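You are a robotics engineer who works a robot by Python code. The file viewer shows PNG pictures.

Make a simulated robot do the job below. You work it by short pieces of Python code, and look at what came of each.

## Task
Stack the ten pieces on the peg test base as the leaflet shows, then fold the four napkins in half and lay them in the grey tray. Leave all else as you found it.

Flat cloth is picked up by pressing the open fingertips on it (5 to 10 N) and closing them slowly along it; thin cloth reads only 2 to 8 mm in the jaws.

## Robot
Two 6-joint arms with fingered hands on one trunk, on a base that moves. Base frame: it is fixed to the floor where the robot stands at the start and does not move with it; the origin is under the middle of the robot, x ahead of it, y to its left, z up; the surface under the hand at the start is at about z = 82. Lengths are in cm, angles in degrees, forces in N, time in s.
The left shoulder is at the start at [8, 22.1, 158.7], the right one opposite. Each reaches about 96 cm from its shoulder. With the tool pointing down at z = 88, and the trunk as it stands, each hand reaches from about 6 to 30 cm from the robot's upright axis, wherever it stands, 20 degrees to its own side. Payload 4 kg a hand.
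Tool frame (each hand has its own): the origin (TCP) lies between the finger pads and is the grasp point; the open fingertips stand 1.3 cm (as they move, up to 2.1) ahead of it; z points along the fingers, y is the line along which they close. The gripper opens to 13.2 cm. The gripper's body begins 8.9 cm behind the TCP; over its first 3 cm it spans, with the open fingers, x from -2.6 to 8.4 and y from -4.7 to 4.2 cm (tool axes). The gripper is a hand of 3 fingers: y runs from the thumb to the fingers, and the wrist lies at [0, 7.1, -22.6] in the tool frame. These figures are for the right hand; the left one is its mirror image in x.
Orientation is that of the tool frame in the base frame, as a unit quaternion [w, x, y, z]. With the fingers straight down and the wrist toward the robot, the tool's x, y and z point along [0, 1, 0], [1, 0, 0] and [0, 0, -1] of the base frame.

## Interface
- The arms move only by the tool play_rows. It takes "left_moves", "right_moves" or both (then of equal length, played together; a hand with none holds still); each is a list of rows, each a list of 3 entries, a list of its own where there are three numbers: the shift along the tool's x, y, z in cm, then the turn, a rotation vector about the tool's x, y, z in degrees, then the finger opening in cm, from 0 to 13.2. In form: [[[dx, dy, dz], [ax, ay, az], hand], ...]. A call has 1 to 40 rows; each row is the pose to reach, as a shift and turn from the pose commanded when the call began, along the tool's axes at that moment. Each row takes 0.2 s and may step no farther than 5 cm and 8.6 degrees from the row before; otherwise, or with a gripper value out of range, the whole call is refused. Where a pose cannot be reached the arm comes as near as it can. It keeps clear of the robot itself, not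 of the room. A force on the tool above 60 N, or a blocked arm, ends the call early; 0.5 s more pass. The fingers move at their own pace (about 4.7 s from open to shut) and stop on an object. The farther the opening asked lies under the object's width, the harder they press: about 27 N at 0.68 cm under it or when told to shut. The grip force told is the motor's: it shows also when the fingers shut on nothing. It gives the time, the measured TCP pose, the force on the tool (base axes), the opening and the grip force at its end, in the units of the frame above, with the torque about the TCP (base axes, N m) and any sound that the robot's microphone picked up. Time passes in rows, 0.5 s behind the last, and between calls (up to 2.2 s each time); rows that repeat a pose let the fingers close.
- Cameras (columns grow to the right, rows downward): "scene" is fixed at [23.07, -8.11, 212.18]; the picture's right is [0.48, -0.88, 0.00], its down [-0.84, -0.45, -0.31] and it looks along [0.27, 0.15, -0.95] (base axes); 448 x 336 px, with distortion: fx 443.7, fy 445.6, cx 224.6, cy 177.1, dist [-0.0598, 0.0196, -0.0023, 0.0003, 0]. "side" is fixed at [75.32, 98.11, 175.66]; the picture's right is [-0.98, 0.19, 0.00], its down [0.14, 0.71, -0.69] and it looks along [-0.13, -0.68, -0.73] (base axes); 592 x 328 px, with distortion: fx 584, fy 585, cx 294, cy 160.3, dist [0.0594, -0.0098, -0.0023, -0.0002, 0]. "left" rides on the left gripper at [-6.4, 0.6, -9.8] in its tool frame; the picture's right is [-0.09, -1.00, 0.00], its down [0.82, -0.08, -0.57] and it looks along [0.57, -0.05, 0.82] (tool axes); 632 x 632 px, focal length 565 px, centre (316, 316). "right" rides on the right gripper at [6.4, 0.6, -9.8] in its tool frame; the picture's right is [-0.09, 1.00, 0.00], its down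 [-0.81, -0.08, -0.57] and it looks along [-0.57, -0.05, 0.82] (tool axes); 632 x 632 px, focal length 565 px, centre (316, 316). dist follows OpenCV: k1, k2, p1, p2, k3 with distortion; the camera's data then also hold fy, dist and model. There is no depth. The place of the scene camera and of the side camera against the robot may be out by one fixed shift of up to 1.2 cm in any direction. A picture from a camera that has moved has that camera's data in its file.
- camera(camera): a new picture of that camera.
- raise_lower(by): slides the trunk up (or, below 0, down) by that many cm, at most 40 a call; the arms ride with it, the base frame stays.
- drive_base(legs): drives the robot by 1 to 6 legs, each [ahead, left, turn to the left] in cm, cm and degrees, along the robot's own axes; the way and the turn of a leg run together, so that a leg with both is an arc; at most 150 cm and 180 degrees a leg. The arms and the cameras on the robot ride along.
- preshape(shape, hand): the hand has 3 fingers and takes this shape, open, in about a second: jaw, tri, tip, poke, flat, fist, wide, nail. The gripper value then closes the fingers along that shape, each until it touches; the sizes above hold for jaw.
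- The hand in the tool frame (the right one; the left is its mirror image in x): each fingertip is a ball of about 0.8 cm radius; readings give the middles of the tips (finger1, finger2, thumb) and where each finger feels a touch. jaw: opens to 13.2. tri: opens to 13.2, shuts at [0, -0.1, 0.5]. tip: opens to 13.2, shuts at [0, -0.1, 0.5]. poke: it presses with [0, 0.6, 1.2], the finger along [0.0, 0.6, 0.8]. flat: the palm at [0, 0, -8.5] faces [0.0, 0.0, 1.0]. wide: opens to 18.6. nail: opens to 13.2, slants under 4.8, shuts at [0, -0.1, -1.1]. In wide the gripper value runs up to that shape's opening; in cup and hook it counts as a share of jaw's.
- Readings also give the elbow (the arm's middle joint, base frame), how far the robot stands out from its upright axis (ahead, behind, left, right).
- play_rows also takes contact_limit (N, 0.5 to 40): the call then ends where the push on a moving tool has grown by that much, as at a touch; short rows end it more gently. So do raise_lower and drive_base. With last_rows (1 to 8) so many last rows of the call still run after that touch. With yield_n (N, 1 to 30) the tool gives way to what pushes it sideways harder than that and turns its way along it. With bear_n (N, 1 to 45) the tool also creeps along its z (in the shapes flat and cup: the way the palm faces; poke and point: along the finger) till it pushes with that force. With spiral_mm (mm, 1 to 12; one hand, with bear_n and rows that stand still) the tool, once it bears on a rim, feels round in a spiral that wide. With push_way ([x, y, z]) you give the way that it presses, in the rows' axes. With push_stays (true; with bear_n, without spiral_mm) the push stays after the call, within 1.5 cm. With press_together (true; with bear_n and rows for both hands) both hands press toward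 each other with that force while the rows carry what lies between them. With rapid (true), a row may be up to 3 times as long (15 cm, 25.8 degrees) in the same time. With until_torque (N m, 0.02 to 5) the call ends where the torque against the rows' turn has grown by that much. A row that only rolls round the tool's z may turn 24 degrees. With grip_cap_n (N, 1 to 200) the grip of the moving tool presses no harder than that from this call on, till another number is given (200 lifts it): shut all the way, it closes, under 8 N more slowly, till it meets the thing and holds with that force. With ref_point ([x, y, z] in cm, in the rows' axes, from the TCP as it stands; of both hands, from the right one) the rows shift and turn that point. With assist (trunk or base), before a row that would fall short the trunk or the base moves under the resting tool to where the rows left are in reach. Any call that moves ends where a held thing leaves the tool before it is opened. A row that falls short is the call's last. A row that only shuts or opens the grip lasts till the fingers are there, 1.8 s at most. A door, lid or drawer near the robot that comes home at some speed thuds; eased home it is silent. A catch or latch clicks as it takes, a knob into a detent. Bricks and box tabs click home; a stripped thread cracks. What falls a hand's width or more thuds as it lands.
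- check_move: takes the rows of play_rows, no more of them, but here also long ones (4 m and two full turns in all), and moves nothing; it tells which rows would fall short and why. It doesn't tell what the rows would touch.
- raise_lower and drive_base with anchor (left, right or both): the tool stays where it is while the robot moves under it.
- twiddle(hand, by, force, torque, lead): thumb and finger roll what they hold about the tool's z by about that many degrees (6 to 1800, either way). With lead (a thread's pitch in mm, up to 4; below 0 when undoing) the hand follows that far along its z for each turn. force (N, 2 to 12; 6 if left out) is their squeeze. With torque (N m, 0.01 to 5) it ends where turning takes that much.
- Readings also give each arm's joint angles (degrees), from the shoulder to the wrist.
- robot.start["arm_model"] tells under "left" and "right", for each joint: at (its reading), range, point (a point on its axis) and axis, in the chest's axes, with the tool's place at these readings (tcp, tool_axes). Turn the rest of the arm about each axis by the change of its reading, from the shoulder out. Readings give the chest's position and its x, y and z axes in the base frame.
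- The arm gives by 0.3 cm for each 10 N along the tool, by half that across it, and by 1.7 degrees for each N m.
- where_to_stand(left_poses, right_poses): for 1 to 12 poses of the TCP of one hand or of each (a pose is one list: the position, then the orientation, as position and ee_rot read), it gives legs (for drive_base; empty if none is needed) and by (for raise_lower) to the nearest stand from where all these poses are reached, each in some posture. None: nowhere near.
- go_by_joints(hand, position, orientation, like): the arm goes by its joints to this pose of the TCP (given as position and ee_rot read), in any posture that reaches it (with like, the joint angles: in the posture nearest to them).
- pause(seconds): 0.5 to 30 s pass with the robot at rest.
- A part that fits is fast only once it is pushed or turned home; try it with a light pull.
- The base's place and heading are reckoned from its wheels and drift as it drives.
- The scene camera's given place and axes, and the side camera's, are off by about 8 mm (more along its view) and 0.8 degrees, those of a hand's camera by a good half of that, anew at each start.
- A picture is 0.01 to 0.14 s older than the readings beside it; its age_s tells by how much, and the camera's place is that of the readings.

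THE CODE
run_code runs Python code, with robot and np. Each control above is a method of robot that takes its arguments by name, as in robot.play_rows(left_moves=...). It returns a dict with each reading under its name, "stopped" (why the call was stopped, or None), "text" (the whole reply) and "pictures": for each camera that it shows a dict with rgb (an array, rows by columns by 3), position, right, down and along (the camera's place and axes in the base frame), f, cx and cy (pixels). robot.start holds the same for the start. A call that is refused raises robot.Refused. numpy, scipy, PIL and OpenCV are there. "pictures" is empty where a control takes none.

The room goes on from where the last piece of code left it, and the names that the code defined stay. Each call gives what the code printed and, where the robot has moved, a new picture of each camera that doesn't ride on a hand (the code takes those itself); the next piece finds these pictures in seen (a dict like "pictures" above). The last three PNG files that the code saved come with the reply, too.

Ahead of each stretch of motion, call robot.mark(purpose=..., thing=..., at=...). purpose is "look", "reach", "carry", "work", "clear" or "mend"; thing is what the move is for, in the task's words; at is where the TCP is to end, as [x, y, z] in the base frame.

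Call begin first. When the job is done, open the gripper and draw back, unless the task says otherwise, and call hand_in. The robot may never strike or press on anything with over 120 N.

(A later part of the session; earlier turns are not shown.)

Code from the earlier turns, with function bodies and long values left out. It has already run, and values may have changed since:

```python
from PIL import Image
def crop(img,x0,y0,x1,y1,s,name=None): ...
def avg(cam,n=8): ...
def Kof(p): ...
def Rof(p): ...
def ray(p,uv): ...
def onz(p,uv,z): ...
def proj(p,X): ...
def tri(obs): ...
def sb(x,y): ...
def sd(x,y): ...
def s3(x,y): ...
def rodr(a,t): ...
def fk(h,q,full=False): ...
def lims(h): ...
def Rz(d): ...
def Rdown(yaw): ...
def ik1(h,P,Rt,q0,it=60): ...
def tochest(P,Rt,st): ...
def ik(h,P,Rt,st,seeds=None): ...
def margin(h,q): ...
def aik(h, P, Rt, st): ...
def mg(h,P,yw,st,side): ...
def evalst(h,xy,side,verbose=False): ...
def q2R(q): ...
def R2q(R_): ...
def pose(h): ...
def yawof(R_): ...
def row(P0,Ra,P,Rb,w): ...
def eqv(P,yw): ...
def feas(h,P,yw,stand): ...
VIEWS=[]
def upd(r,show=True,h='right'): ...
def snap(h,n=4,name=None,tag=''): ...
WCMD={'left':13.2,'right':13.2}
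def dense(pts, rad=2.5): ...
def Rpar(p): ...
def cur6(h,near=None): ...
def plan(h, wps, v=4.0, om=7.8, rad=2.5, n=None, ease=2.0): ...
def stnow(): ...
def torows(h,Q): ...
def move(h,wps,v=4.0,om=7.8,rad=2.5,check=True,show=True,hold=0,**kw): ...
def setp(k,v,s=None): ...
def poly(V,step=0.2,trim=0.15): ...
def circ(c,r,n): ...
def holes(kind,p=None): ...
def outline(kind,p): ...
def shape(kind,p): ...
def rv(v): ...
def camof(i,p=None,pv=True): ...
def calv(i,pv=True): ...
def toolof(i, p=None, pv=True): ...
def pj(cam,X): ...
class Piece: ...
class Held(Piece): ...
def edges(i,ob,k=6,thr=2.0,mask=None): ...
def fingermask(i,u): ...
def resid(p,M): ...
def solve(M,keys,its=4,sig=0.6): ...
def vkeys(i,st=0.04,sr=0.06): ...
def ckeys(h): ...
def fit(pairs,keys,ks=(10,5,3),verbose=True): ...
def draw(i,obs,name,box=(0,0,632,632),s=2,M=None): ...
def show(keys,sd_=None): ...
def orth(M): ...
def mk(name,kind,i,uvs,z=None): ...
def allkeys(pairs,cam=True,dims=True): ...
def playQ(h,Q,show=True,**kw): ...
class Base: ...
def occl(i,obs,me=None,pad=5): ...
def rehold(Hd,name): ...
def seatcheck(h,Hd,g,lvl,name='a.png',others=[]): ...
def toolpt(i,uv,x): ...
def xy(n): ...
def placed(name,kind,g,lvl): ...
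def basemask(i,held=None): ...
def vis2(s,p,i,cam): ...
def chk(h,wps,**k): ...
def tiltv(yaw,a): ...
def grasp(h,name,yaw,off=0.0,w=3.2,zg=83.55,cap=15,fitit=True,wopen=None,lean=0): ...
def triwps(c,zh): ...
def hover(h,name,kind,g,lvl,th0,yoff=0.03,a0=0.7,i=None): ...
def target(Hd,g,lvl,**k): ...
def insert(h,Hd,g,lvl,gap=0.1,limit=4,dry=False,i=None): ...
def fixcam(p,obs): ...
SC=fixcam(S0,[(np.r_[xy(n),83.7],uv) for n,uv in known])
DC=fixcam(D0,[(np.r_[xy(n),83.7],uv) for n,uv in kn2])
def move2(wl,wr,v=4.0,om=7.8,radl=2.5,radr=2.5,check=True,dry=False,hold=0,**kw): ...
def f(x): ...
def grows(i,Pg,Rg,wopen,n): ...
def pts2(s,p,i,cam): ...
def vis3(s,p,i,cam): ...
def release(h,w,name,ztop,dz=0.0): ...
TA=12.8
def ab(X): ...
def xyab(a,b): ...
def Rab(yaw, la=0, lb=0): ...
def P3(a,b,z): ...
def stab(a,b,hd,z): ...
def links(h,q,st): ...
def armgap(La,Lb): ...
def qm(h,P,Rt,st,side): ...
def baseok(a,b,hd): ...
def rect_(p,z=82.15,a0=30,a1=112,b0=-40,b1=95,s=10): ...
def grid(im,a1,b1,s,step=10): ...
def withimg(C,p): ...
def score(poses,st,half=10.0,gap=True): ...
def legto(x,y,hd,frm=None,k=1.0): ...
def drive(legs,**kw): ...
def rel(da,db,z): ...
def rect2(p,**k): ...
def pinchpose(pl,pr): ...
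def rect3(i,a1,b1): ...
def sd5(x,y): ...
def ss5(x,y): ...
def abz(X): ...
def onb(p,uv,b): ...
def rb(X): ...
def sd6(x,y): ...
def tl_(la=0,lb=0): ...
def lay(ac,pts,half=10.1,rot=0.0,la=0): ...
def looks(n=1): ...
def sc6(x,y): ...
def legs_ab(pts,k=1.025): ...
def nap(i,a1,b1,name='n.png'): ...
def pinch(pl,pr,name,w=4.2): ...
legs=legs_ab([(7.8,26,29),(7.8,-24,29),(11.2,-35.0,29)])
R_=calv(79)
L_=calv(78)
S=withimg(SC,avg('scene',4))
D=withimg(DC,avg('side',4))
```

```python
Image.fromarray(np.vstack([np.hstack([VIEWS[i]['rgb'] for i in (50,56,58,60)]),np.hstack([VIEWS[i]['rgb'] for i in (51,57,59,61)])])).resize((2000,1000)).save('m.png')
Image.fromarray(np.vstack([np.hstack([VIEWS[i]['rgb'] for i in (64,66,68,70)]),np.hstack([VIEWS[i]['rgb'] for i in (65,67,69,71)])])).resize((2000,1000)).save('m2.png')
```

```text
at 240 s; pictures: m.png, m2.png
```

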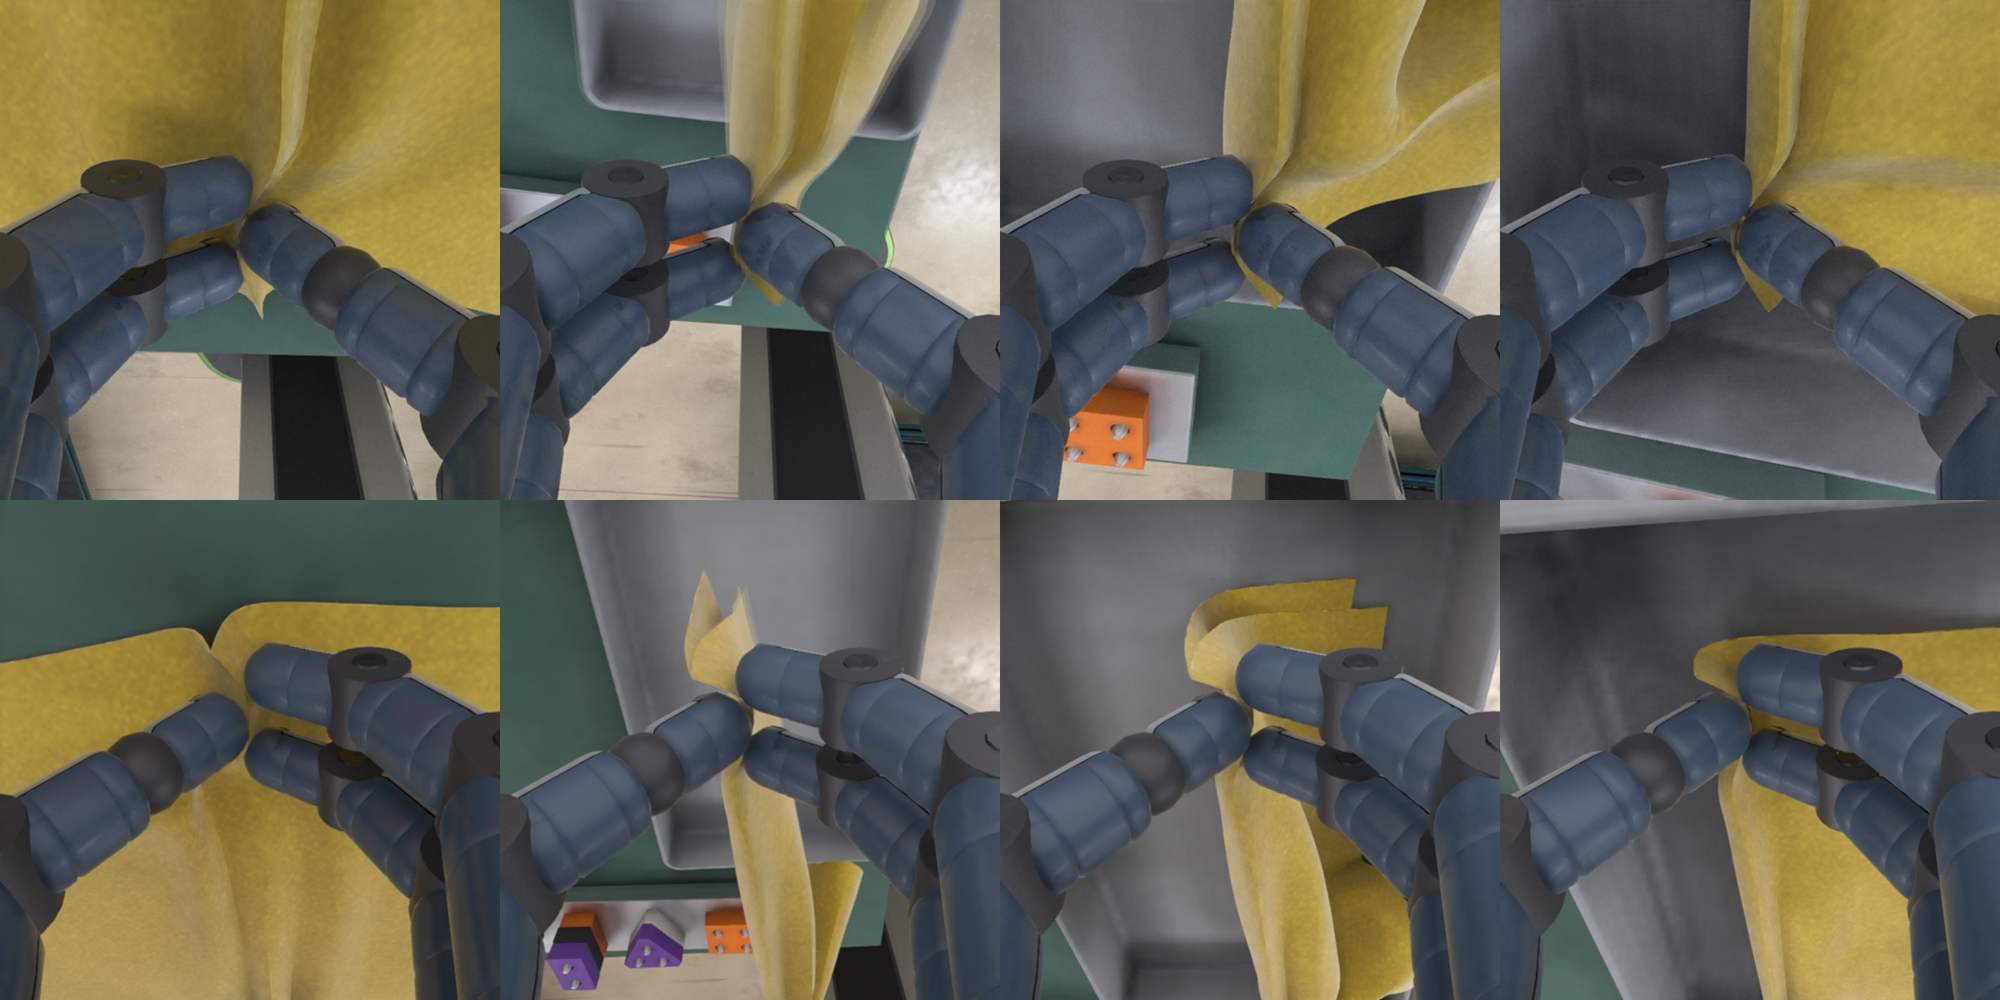

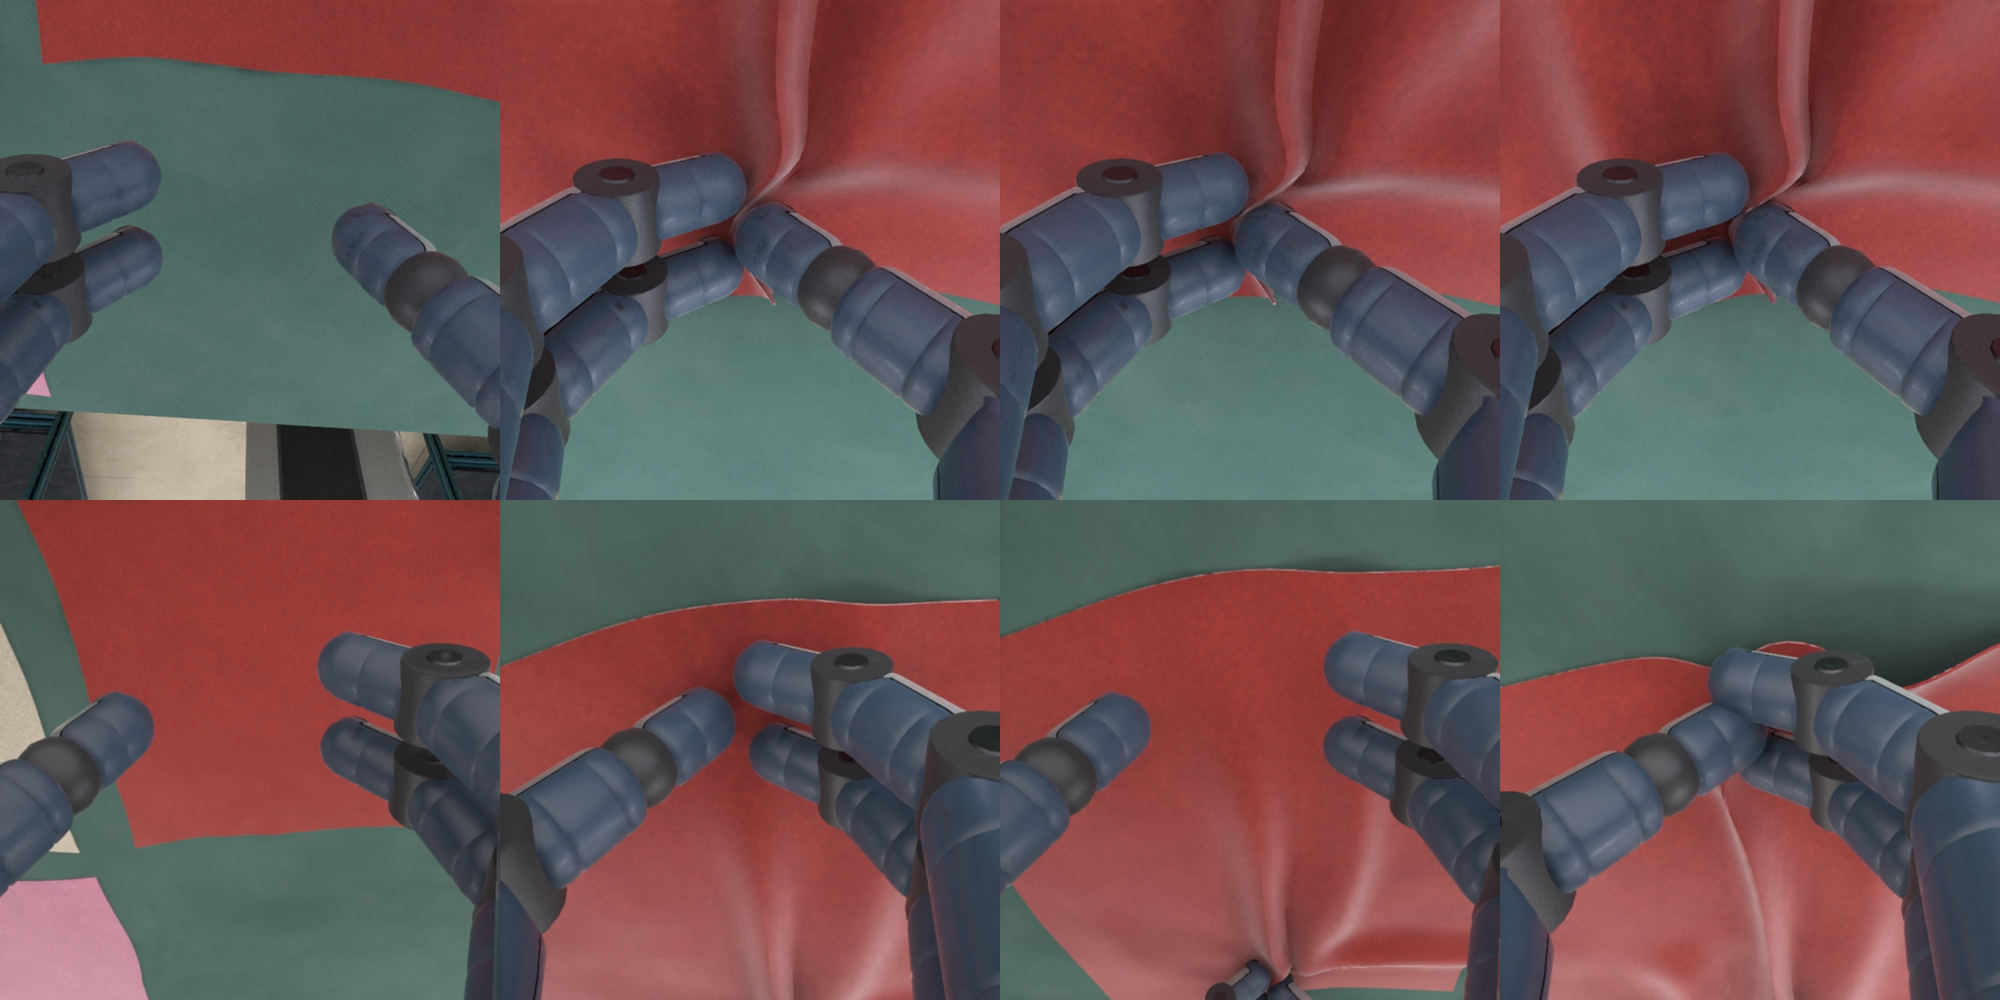

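```python
ims=[grid(rect_(calv(j),z=87.05,a0=55,a1=95,b0=-37,b1=-9,s=18),95,-9,18,5) for j in (56,78,57,79)]
Image.fromarray(np.hstack(ims)).save('m.png')
```

```text
at 240 s; pictures: none, as the robot has not moved
```

View /m.png

```text
The path /m.png does not exist. Please provide a valid path.
```

```python
Image.fromarray(np.hstack(ims)).save('cmp1.png')
```

```text
at 240 s; pictures: none, as the robot has not moved
```

```python
im=Image.fromarray(np.hstack(ims));print(im.size);im.resize((1792,640)).save('cmp2.png')
```

```text
(2016, 720)
at 240 s; pictures: cmp2.png
```

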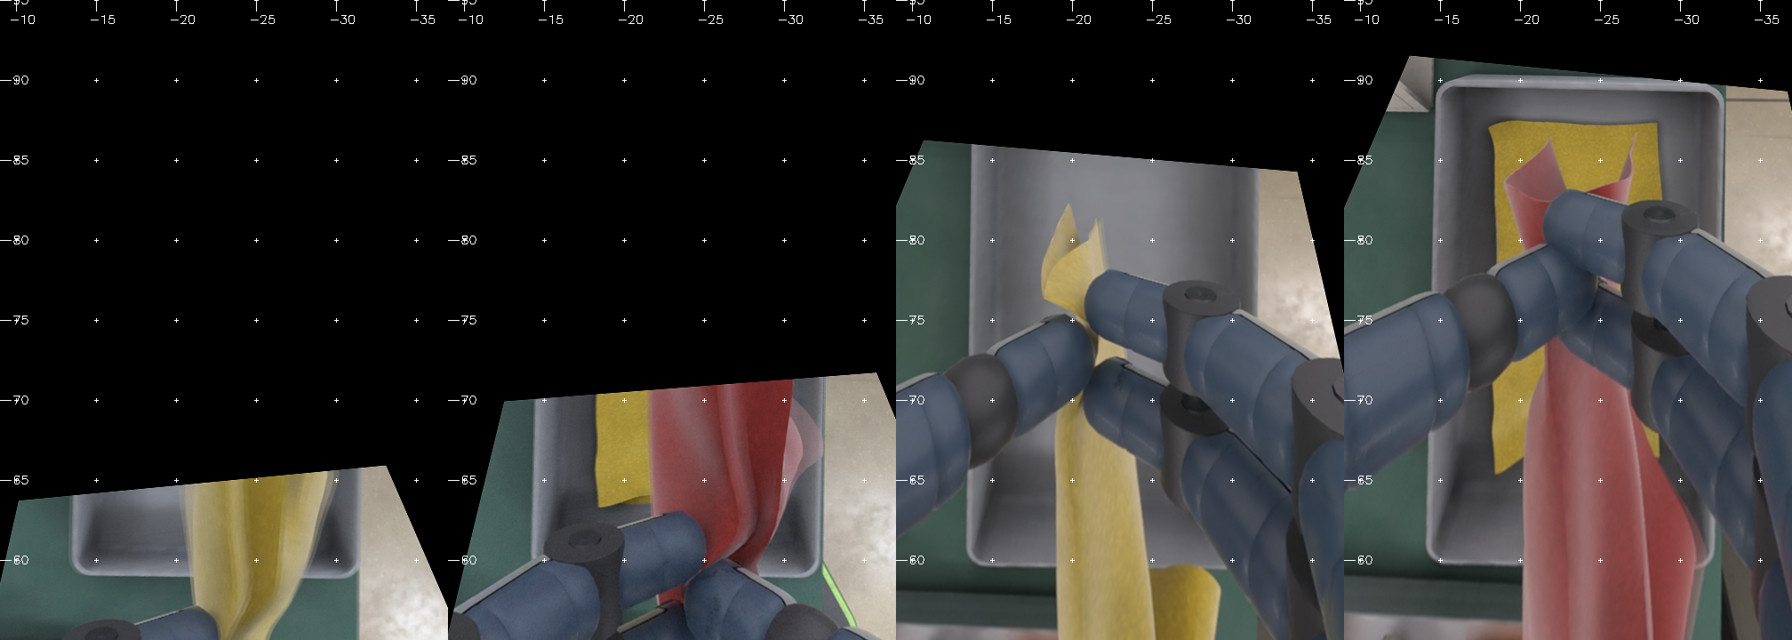

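```python
AC=74.7;HF=9.8
wl,wr=lay(AC,[(-27.6,98.8,0),(-31.3,96.4,0),(-30.2,94.8,0),(-25.4,90.7,3)],half=HF,rot=-0.5)
print(move2(wl,wr,v=1.2,radl=1,radr=1,dry=True))
r=move2(wl,wr,v=1.2,radl=1,radr=1)
looks(2)
```

```text
(17, 'every row is in reach\nleft fingertips at the last pose, as now bent (base frame): [[70.0, -9.4, 90.5], [67.6, -9.9, 90.4], [69.0, -10.7, 90.7]]\nright fingertips at the last pose, as now bent (base frame): [[89.3, -6.1, 90.4], [87.0, -6.8, 90.3], [88.1, -6.0, 90.8]]')
t 244.9 left [ 68.95 -10.35  90.71] yaw 102.18 tilt [-0.56  3.05] F [0.3, -0.2, 0.4] w 0.58 g 25.2 stop None base [18.49, -31.8, 41.6] chest 142.15
    ["left joints allow a turn about the tool's z of: [60.0, -70.0]", "right joints allow a turn about the tool's z of: [60.0, -70.0]"]
t 244.9 right [88.08 -6.21 90.7 ] yaw -77.60 tilt [-0.55  2.94] F [0.3, -0.2, 0.5] w 0.4 g 25.2 stop None base [18.49, -31.8, 41.6] chest 142.15
    ["left joints allow a turn about the tool's z of: [60.0, -70.0]", "right joints allow a turn about the tool's z of: [60.0, -70.0]"]
81
at 245 s; pictures: scene, side, l1.png, r1.png, d6.png
```

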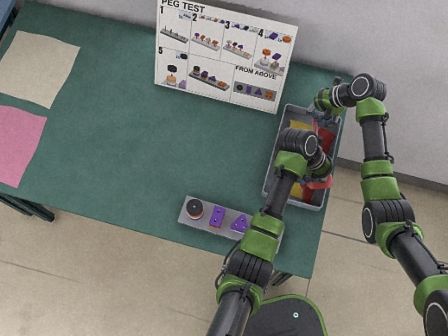

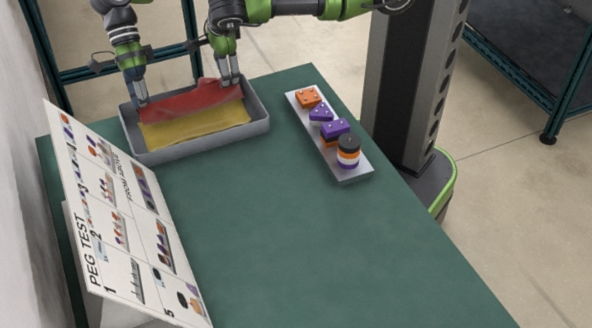

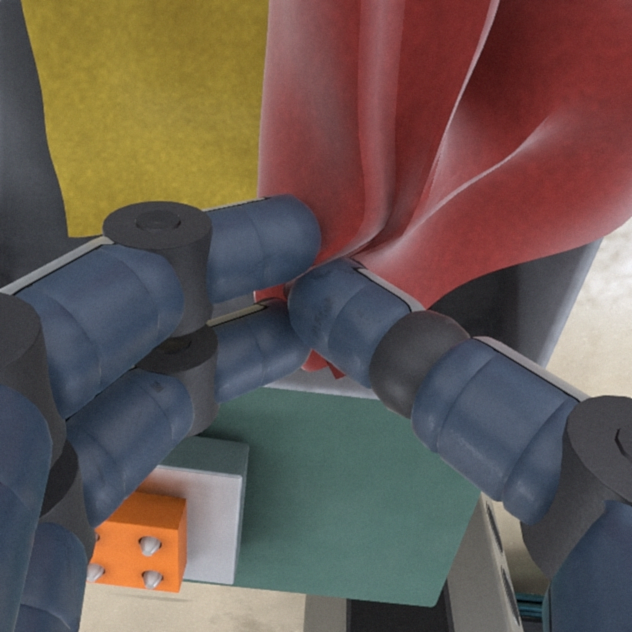

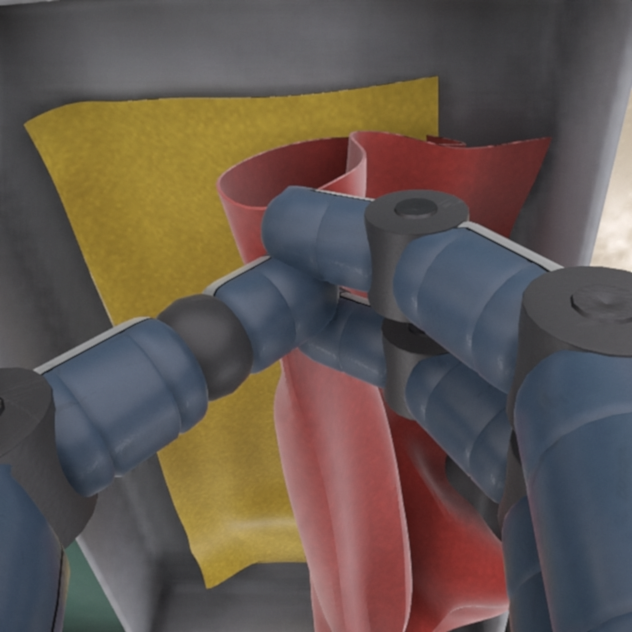

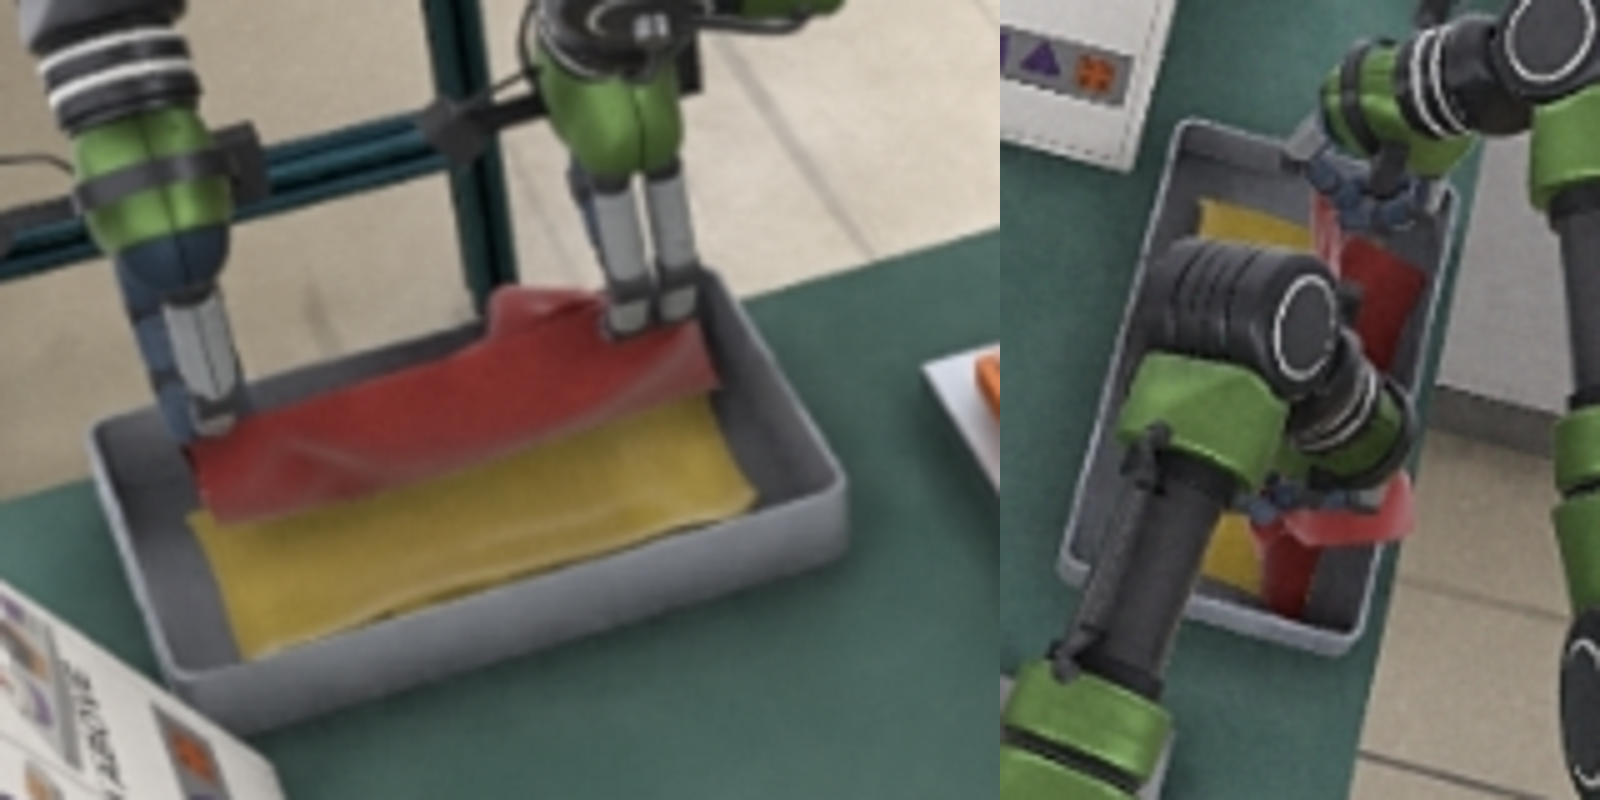

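```python
wl,wr=lay(AC+0.3,[(-20.0,87.3,7),(-18.8,84.8,8)],half=HF,rot=-0.5)
print(move2(wl,wr,v=0.9,radl=1,radr=1,dry=True))
r=move2(wl,wr,v=0.9,radl=1,radr=1,contact_limit=6)
looks(2)
```

```text
(13, 'every row is in reach\nleft fingertips at the last pose, as now bent (base frame): [[68.7, -2.8, 84.6], [66.4, -3.3, 84.5], [67.8, -4.2, 84.8]]\nright fingertips at the last pose, as now bent (base frame): [[88.1, 0.6, 84.5], [85.8, -0.2, 84.4], [86.9, 0.6, 84.9]]')
t 249.4 left [67.72 -3.82 84.82] yaw 102.42 tilt [-1.89  7.84] F [0.9, 0.3, 0.4] w 0.58 g 25.1 stop None base [18.49, -31.8, 41.6] chest 142.15
    ["left joints allow a turn about the tool's z of: [50.0, -70.0]", "right joints allow a turn about the tool's z of: [50.0, -20.0]"]
t 249.4 right [86.95  0.54 84.82] yaw -77.82 tilt [-1.85  7.62] F [0.1, -0.2, 1.9] w 0.4 g 25.1 stop None base [18.49, -31.8, 41.6] chest 142.15
    ["left joints allow a turn about the tool's z of: [50.0, -70.0]", "right joints allow a turn about the tool's z of: [50.0, -20.0]"]
83
at 249 s; pictures: scene, side, l1.png, r1.png, d6.png
```

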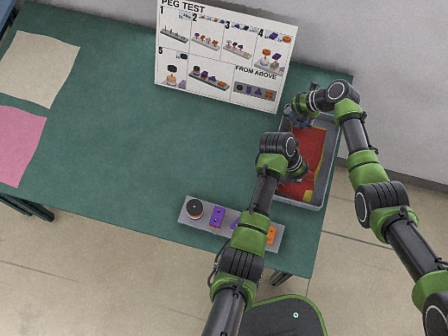

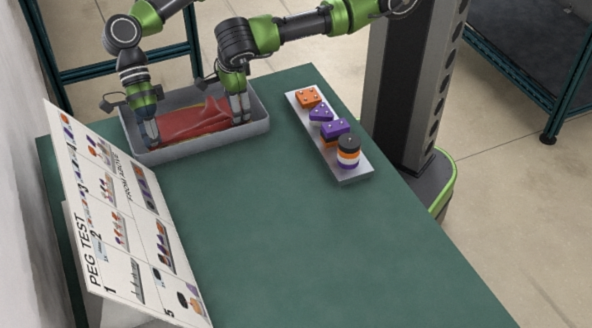

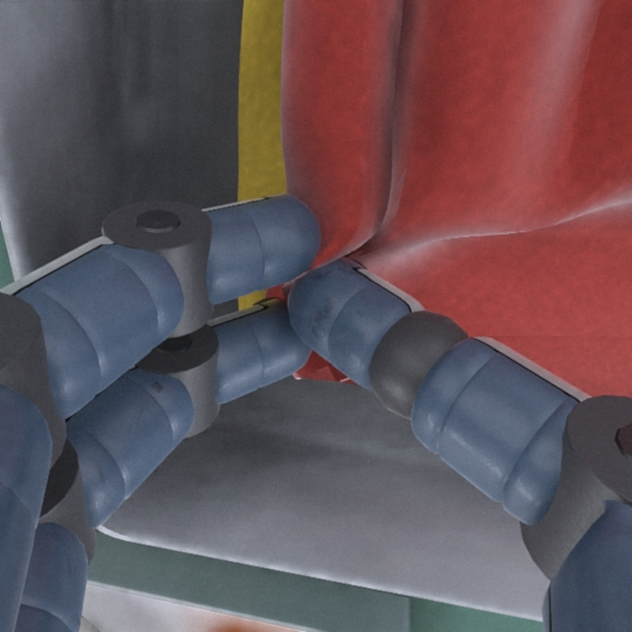

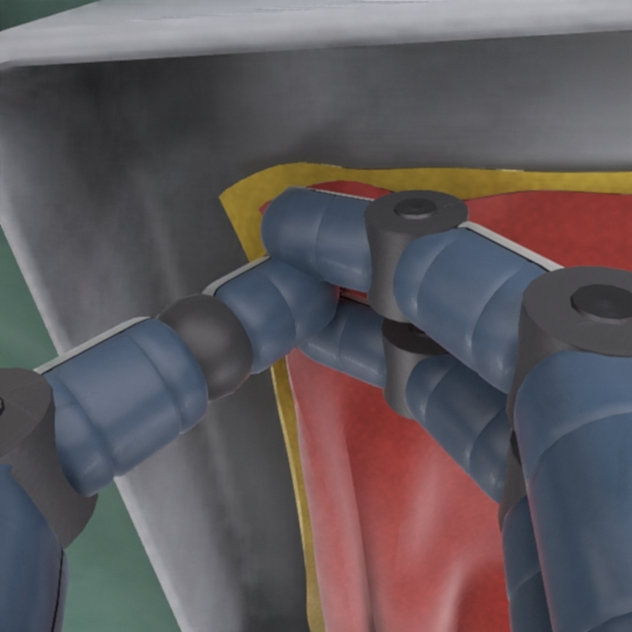

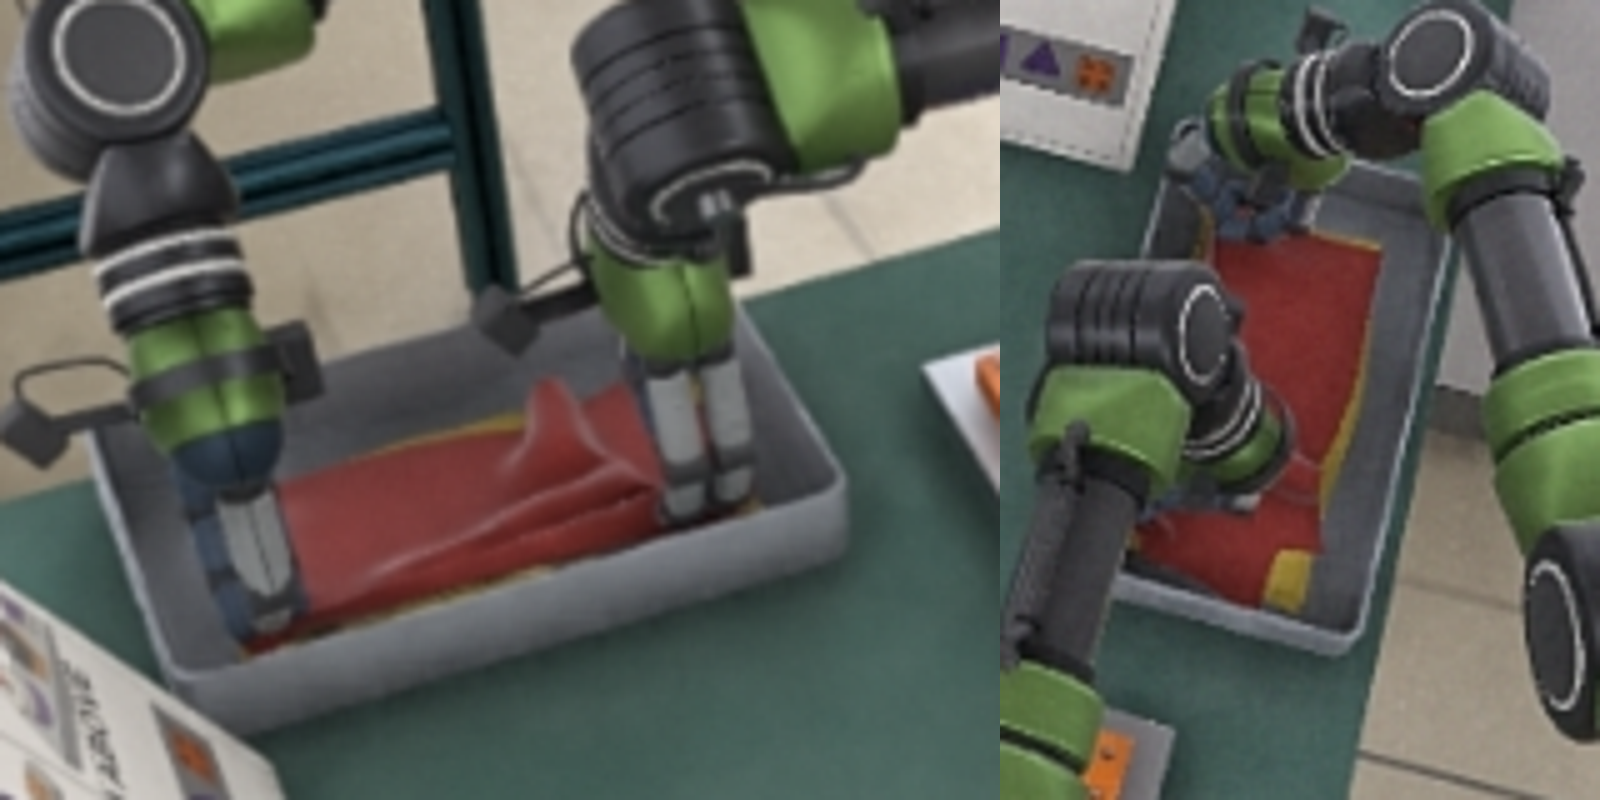

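```python
robot.mark(purpose='clear',thing='red napkin in the grey tray',at=P3(AC+HF,-22,98).tolist())
rows=[[[0,0,0],[0,0,0],1.9]]*2
r=robot.play_rows(left_moves=rows,right_moves=rows);upd(r,True,'left');upd(r,True,'right');WCMD.update(left=1.9,right=1.9)
wl,wr=lay(AC+0.3,[(-19.1,88,8,2.2),(-22,96,0,4.2)],half=HF,rot=-0.5)
r=move2(wl,wr,v=2,radl=1.5,radr=1.5)
looks(2)
```

```text
t 250.5 left [67.72 -3.83 84.82] yaw 102.42 tilt [-1.89  7.84] F [0.3, 0.0, 0.1] w 1.91 g 0.1 stop None base [18.49, -31.8, 41.6] chest 142.15
    ['left_mean force: [0.52, 0.2, 0.32]', 'right_mean force: [0.5, -0.33, 1.15]', "left joints allow a turn about the tool's z of: [50.0, -70.0]", "right joints allow a turn about the tool's z of: [50.0, -20.0]"]
t 250.5 right [86.95  0.52 84.76] yaw -77.82 tilt [-1.96  7.61] F [0.6, -0.3, 0.9] w 1.98 g 0.0 stop None base [18.49, -31.8, 41.6] chest 142.15
    ['left_mean force: [0.52, 0.2, 0.32]', 'right_mean force: [0.5, -0.33, 1.15]', "left joints allow a turn about the tool's z of: [50.0, -70.0]", "right joints allow a turn about the tool's z of: [50.0, -20.0]"]
t 252.9 left [68.36 -6.91 95.97] yaw 102.40 tilt [0.23 0.02] F [0.3, 0.7, 0.1] w 4.21 g 0.1 stop None base [18.49, -31.8, 41.6] chest 142.15
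    ["left joints allow a turn about the tool's z of: [20.0, -70.0]", "right joints allow a turn about the tool's z of: [50.0, -70.0]"]
t 252.9 right [87.54 -2.82 96.05] yaw -77.83 tilt [0.1  0.13] F [0.6, 0.1, 0.1] w 4.21 g 0.1 stop None base [18.49, -31.8, 41.6] chest 142.15
    ["left joints allow a turn about the tool's z of: [20.0, -70.0]", "right joints allow a turn about the tool's z of: [50.0, -70.0]"]
85
at 253 s; pictures: scene, side, l1.png, r1.png, d6.png
```

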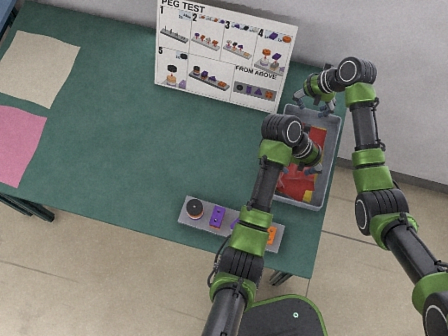

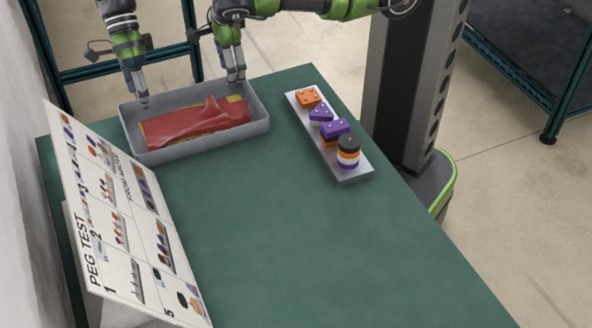

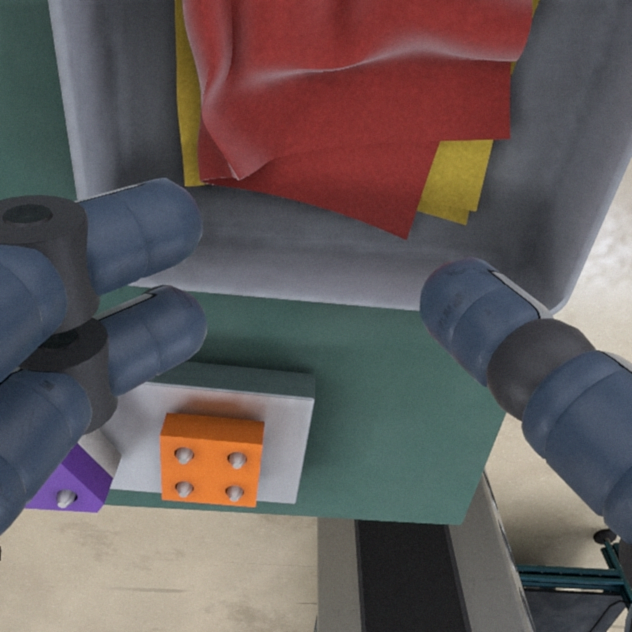

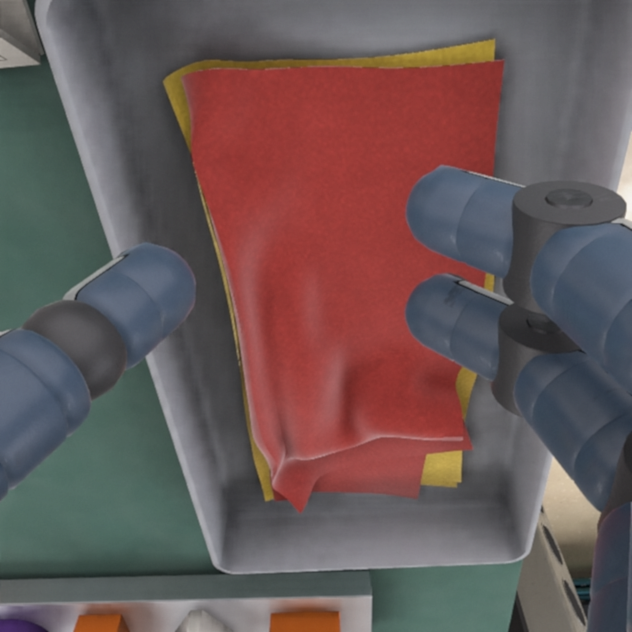

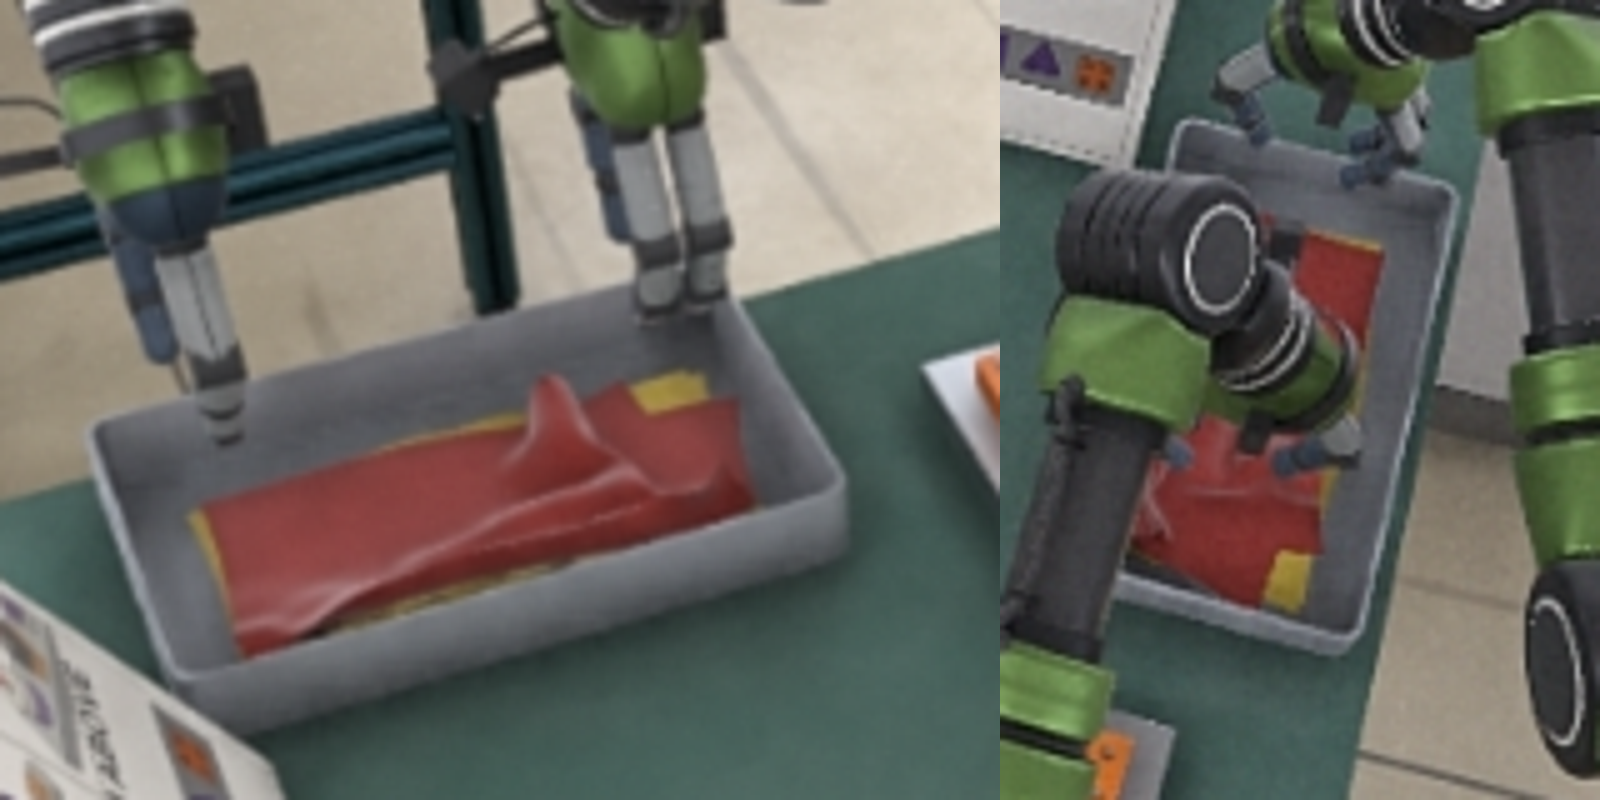

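```python
L_=calv(84);R_=calv(85)
def T(l,r): X,e=tri([(L_,l),(R_,r)]);return abz(X),np.round(e,2)
print('top corner',T((510,138),(472,450)),abz(onz(L_,(510,138),83.1)))
print('bottom corner',T((407,238),(418,498)),abz(onz(L_,(407,238),83)))
print('crest',T((520,60),(463,440)))
print('crest mid',T((400,52),(375,436)))
print('apex',T((243,85),(288,460)))
print('fold end',T((240,178),(302,513)))
print('yellow corners',T((467,224),(458,487)),T((477,211),(461,482)),T((186,186),(266,501)))
for uv in [(438,141),(340,140),(510,65),(200,180)]: print(uv,abz(onz(L_,uv,83.1)))
print('far corners',[abz(onz(R_,uv,83.1)) for uv in [(503,61),(184,75)]])
print('rim',[abz(onz(L_,uv,87.05)) for uv in [(220,290),(410,308),(570,300),(630,180),(50,0),(75,200)]])
# thumb profile in tool frame (x=0 plane)
def intool(i,uv,x=0):
    p=calv(i);d=ray(p,uv)[0];Rt=VIEWS[i]['R'];o=Rt.T@(p['position']-VIEWS[i]['P']);d=Rt.T@d;return np.round(o+d*(x-o[0])/d[0],2)
print(VIEWS[84]['tips'],intool(84,(465,305)),intool(84,(543,368)),intool(82,(335,300)),intool(82,(420,362)),intool(82,(625,438),-1.0))
print([ (i,VIEWS[i]['h'],VIEWS[i]['tips'][2]) for i in range(len(VIEWS)) if abs(VIEWS[i]['tips'][2][1])>3.5])
```

```text
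top corner (array([ 64.6, -29.5,  83. ]), array([0.06, 0.06])) [ 64.6 -29.5  83.1]
bottom corner (array([ 59.7, -26.5,  82.4]), array([0.02, 0.02])) [ 60.  -26.4  83. ]
crest (array([ 67.7, -28.4,  85. ]), array([0.04, 0.04]))
crest mid (array([ 67.5, -24.2,  84.2]), array([0.39, 0.39]))
apex (array([ 66. , -19.2,  84. ]), array([0.22, 0.22]))
fold end (array([ 63.1, -19.5,  85.5]), array([0.01, 0.01]))
yellow corners (array([ 60.6, -28.9,  82.5]), array([0.02, 0.02])) (array([ 61.4, -29.1,  82.7]), array([0.06, 0.06])) (array([ 61.8, -17.1,  83.6]), array([0.04, 0.04]))
(438, 141) [ 64.3 -26.8  83.1]
(340, 140) [ 64.  -23.   83.1]
(510, 65) [ 67.2 -28.8  83.1]
(200, 180) [ 62.  -17.6  83.1]
far corners [array([ 85.6, -29.3,  83.1]), array([ 86.3, -17.7,  83.1])]
rim [array([ 59.3, -18.9,  87. ]), array([ 59.1, -26.1,  87. ]), array([ 60., -32.,  87.]), array([ 64.8, -32.4,  87. ]), array([ 68.5, -14.4,  87. ]), array([ 62.5, -14.1,  87. ])]
[[-1.17, 2.92, 0.51], [1.22, 2.97, 0.49], [-0.02, -3.01, 0.44]] [ 0.   -3.01  0.18] [ 0.   -3.96 -1.56] [ 0.   -0.51  0.05] [ 0.   -1.88 -1.6 ] [-1.   -3.86 -4.01]
[(0, 'right', [-0.04, -7.52, 0.44]), (1, 'left', [-0.01, -7.53, 0.46]), (2, 'right', [-0.02, -5.97, 0.37]), (3, 'right', [-0.07, -4.51, 0.36]), (4, 'right', [0.02, -3.85, 0.35]), (13, 'right', [0.05, -4.02, 0.39]), (16, 'right', [-0.02, -4.16, 0.36]), (19, 'right', [0.05, -4.05, 0.53]), (22, 'left', [-0.01, -4.37, 0.48]), (24, 'left', [-0.01, -4.37, 0.48]), (26, 'left', [-0.05, -3.88, 0.37]), (36, 'left', [-0.01, -4.15, 0.45]), (41, 'left', [-0.06, -4.05, 0.4])]
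at 253 s; pictures: none, as the robot has not moved
```

```python
def thumbpose(a,b,z,yaw=TA+80,lb=18,w=7.0,la=0):
    q=np.r_[0,0,0,yaw,tl_(la,lb),w];Rt=Rpar(q)
    return (P3(a,b,z)-Rt@np.array([0,-(w/2+0.92),0.42]),yaw,w,tl_(la,lb))
wp=[thumbpose(62.3,-25.0,89.5),thumbpose(62.0,-25.0,84.5)]
print(abz(wp[1][0]))
print(robot.check_move(left_moves=torows('left',plan('left',wp+[thumbpose(62.0,-25.0,83.6),thumbpose(62.7,-27.8,83.6),thumbpose(65.6,-28,83.8),thumbpose(61.7,-28,83.8)],2.2,7.8,1)))['text'])
robot.mark(purpose='mend',thing='red napkin: bring the near corners together',at=wp[1][0].tolist())
r=move('left',wp,v=2.0,rad=2,contact_limit=4)
P,Rt=pose('left');print([abz(P+Rt@np.array(t)) for t in r['left_fingertips']],r['left_fingertips'])
looks(2)
```

```text
[ 62.8 -21.   86.2]
every row is in reach
left fingertips at the last pose, as now bent (base frame): [[67.3, -6.6, 85.9], [64.9, -6.7, 86.0], [66.3, -12.3, 84.3]]
t 257.5 left [65.84 -6.59 86.29] yaw 92.01 tilt [-4.11 16.9 ] F [1.4, 0.1, 0.8] w 6.95 g 0.1 stop None base [18.49, -31.8, 41.6] chest 142.15
    ["left joints allow a turn about the tool's z of: [60.0, -80.0]"]
[array([ 64.8, -17. ,  87. ]), array([ 62.4, -16.7,  87.2]), array([ 62. , -25. ,  84.6])] [[-1.27, 4.3, 0.49], [1.12, 4.28, 0.47], [-0.04, -4.4, 0.38]]
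87
at 258 s; pictures: scene, side, l1.png, r1.png, d6.png
```

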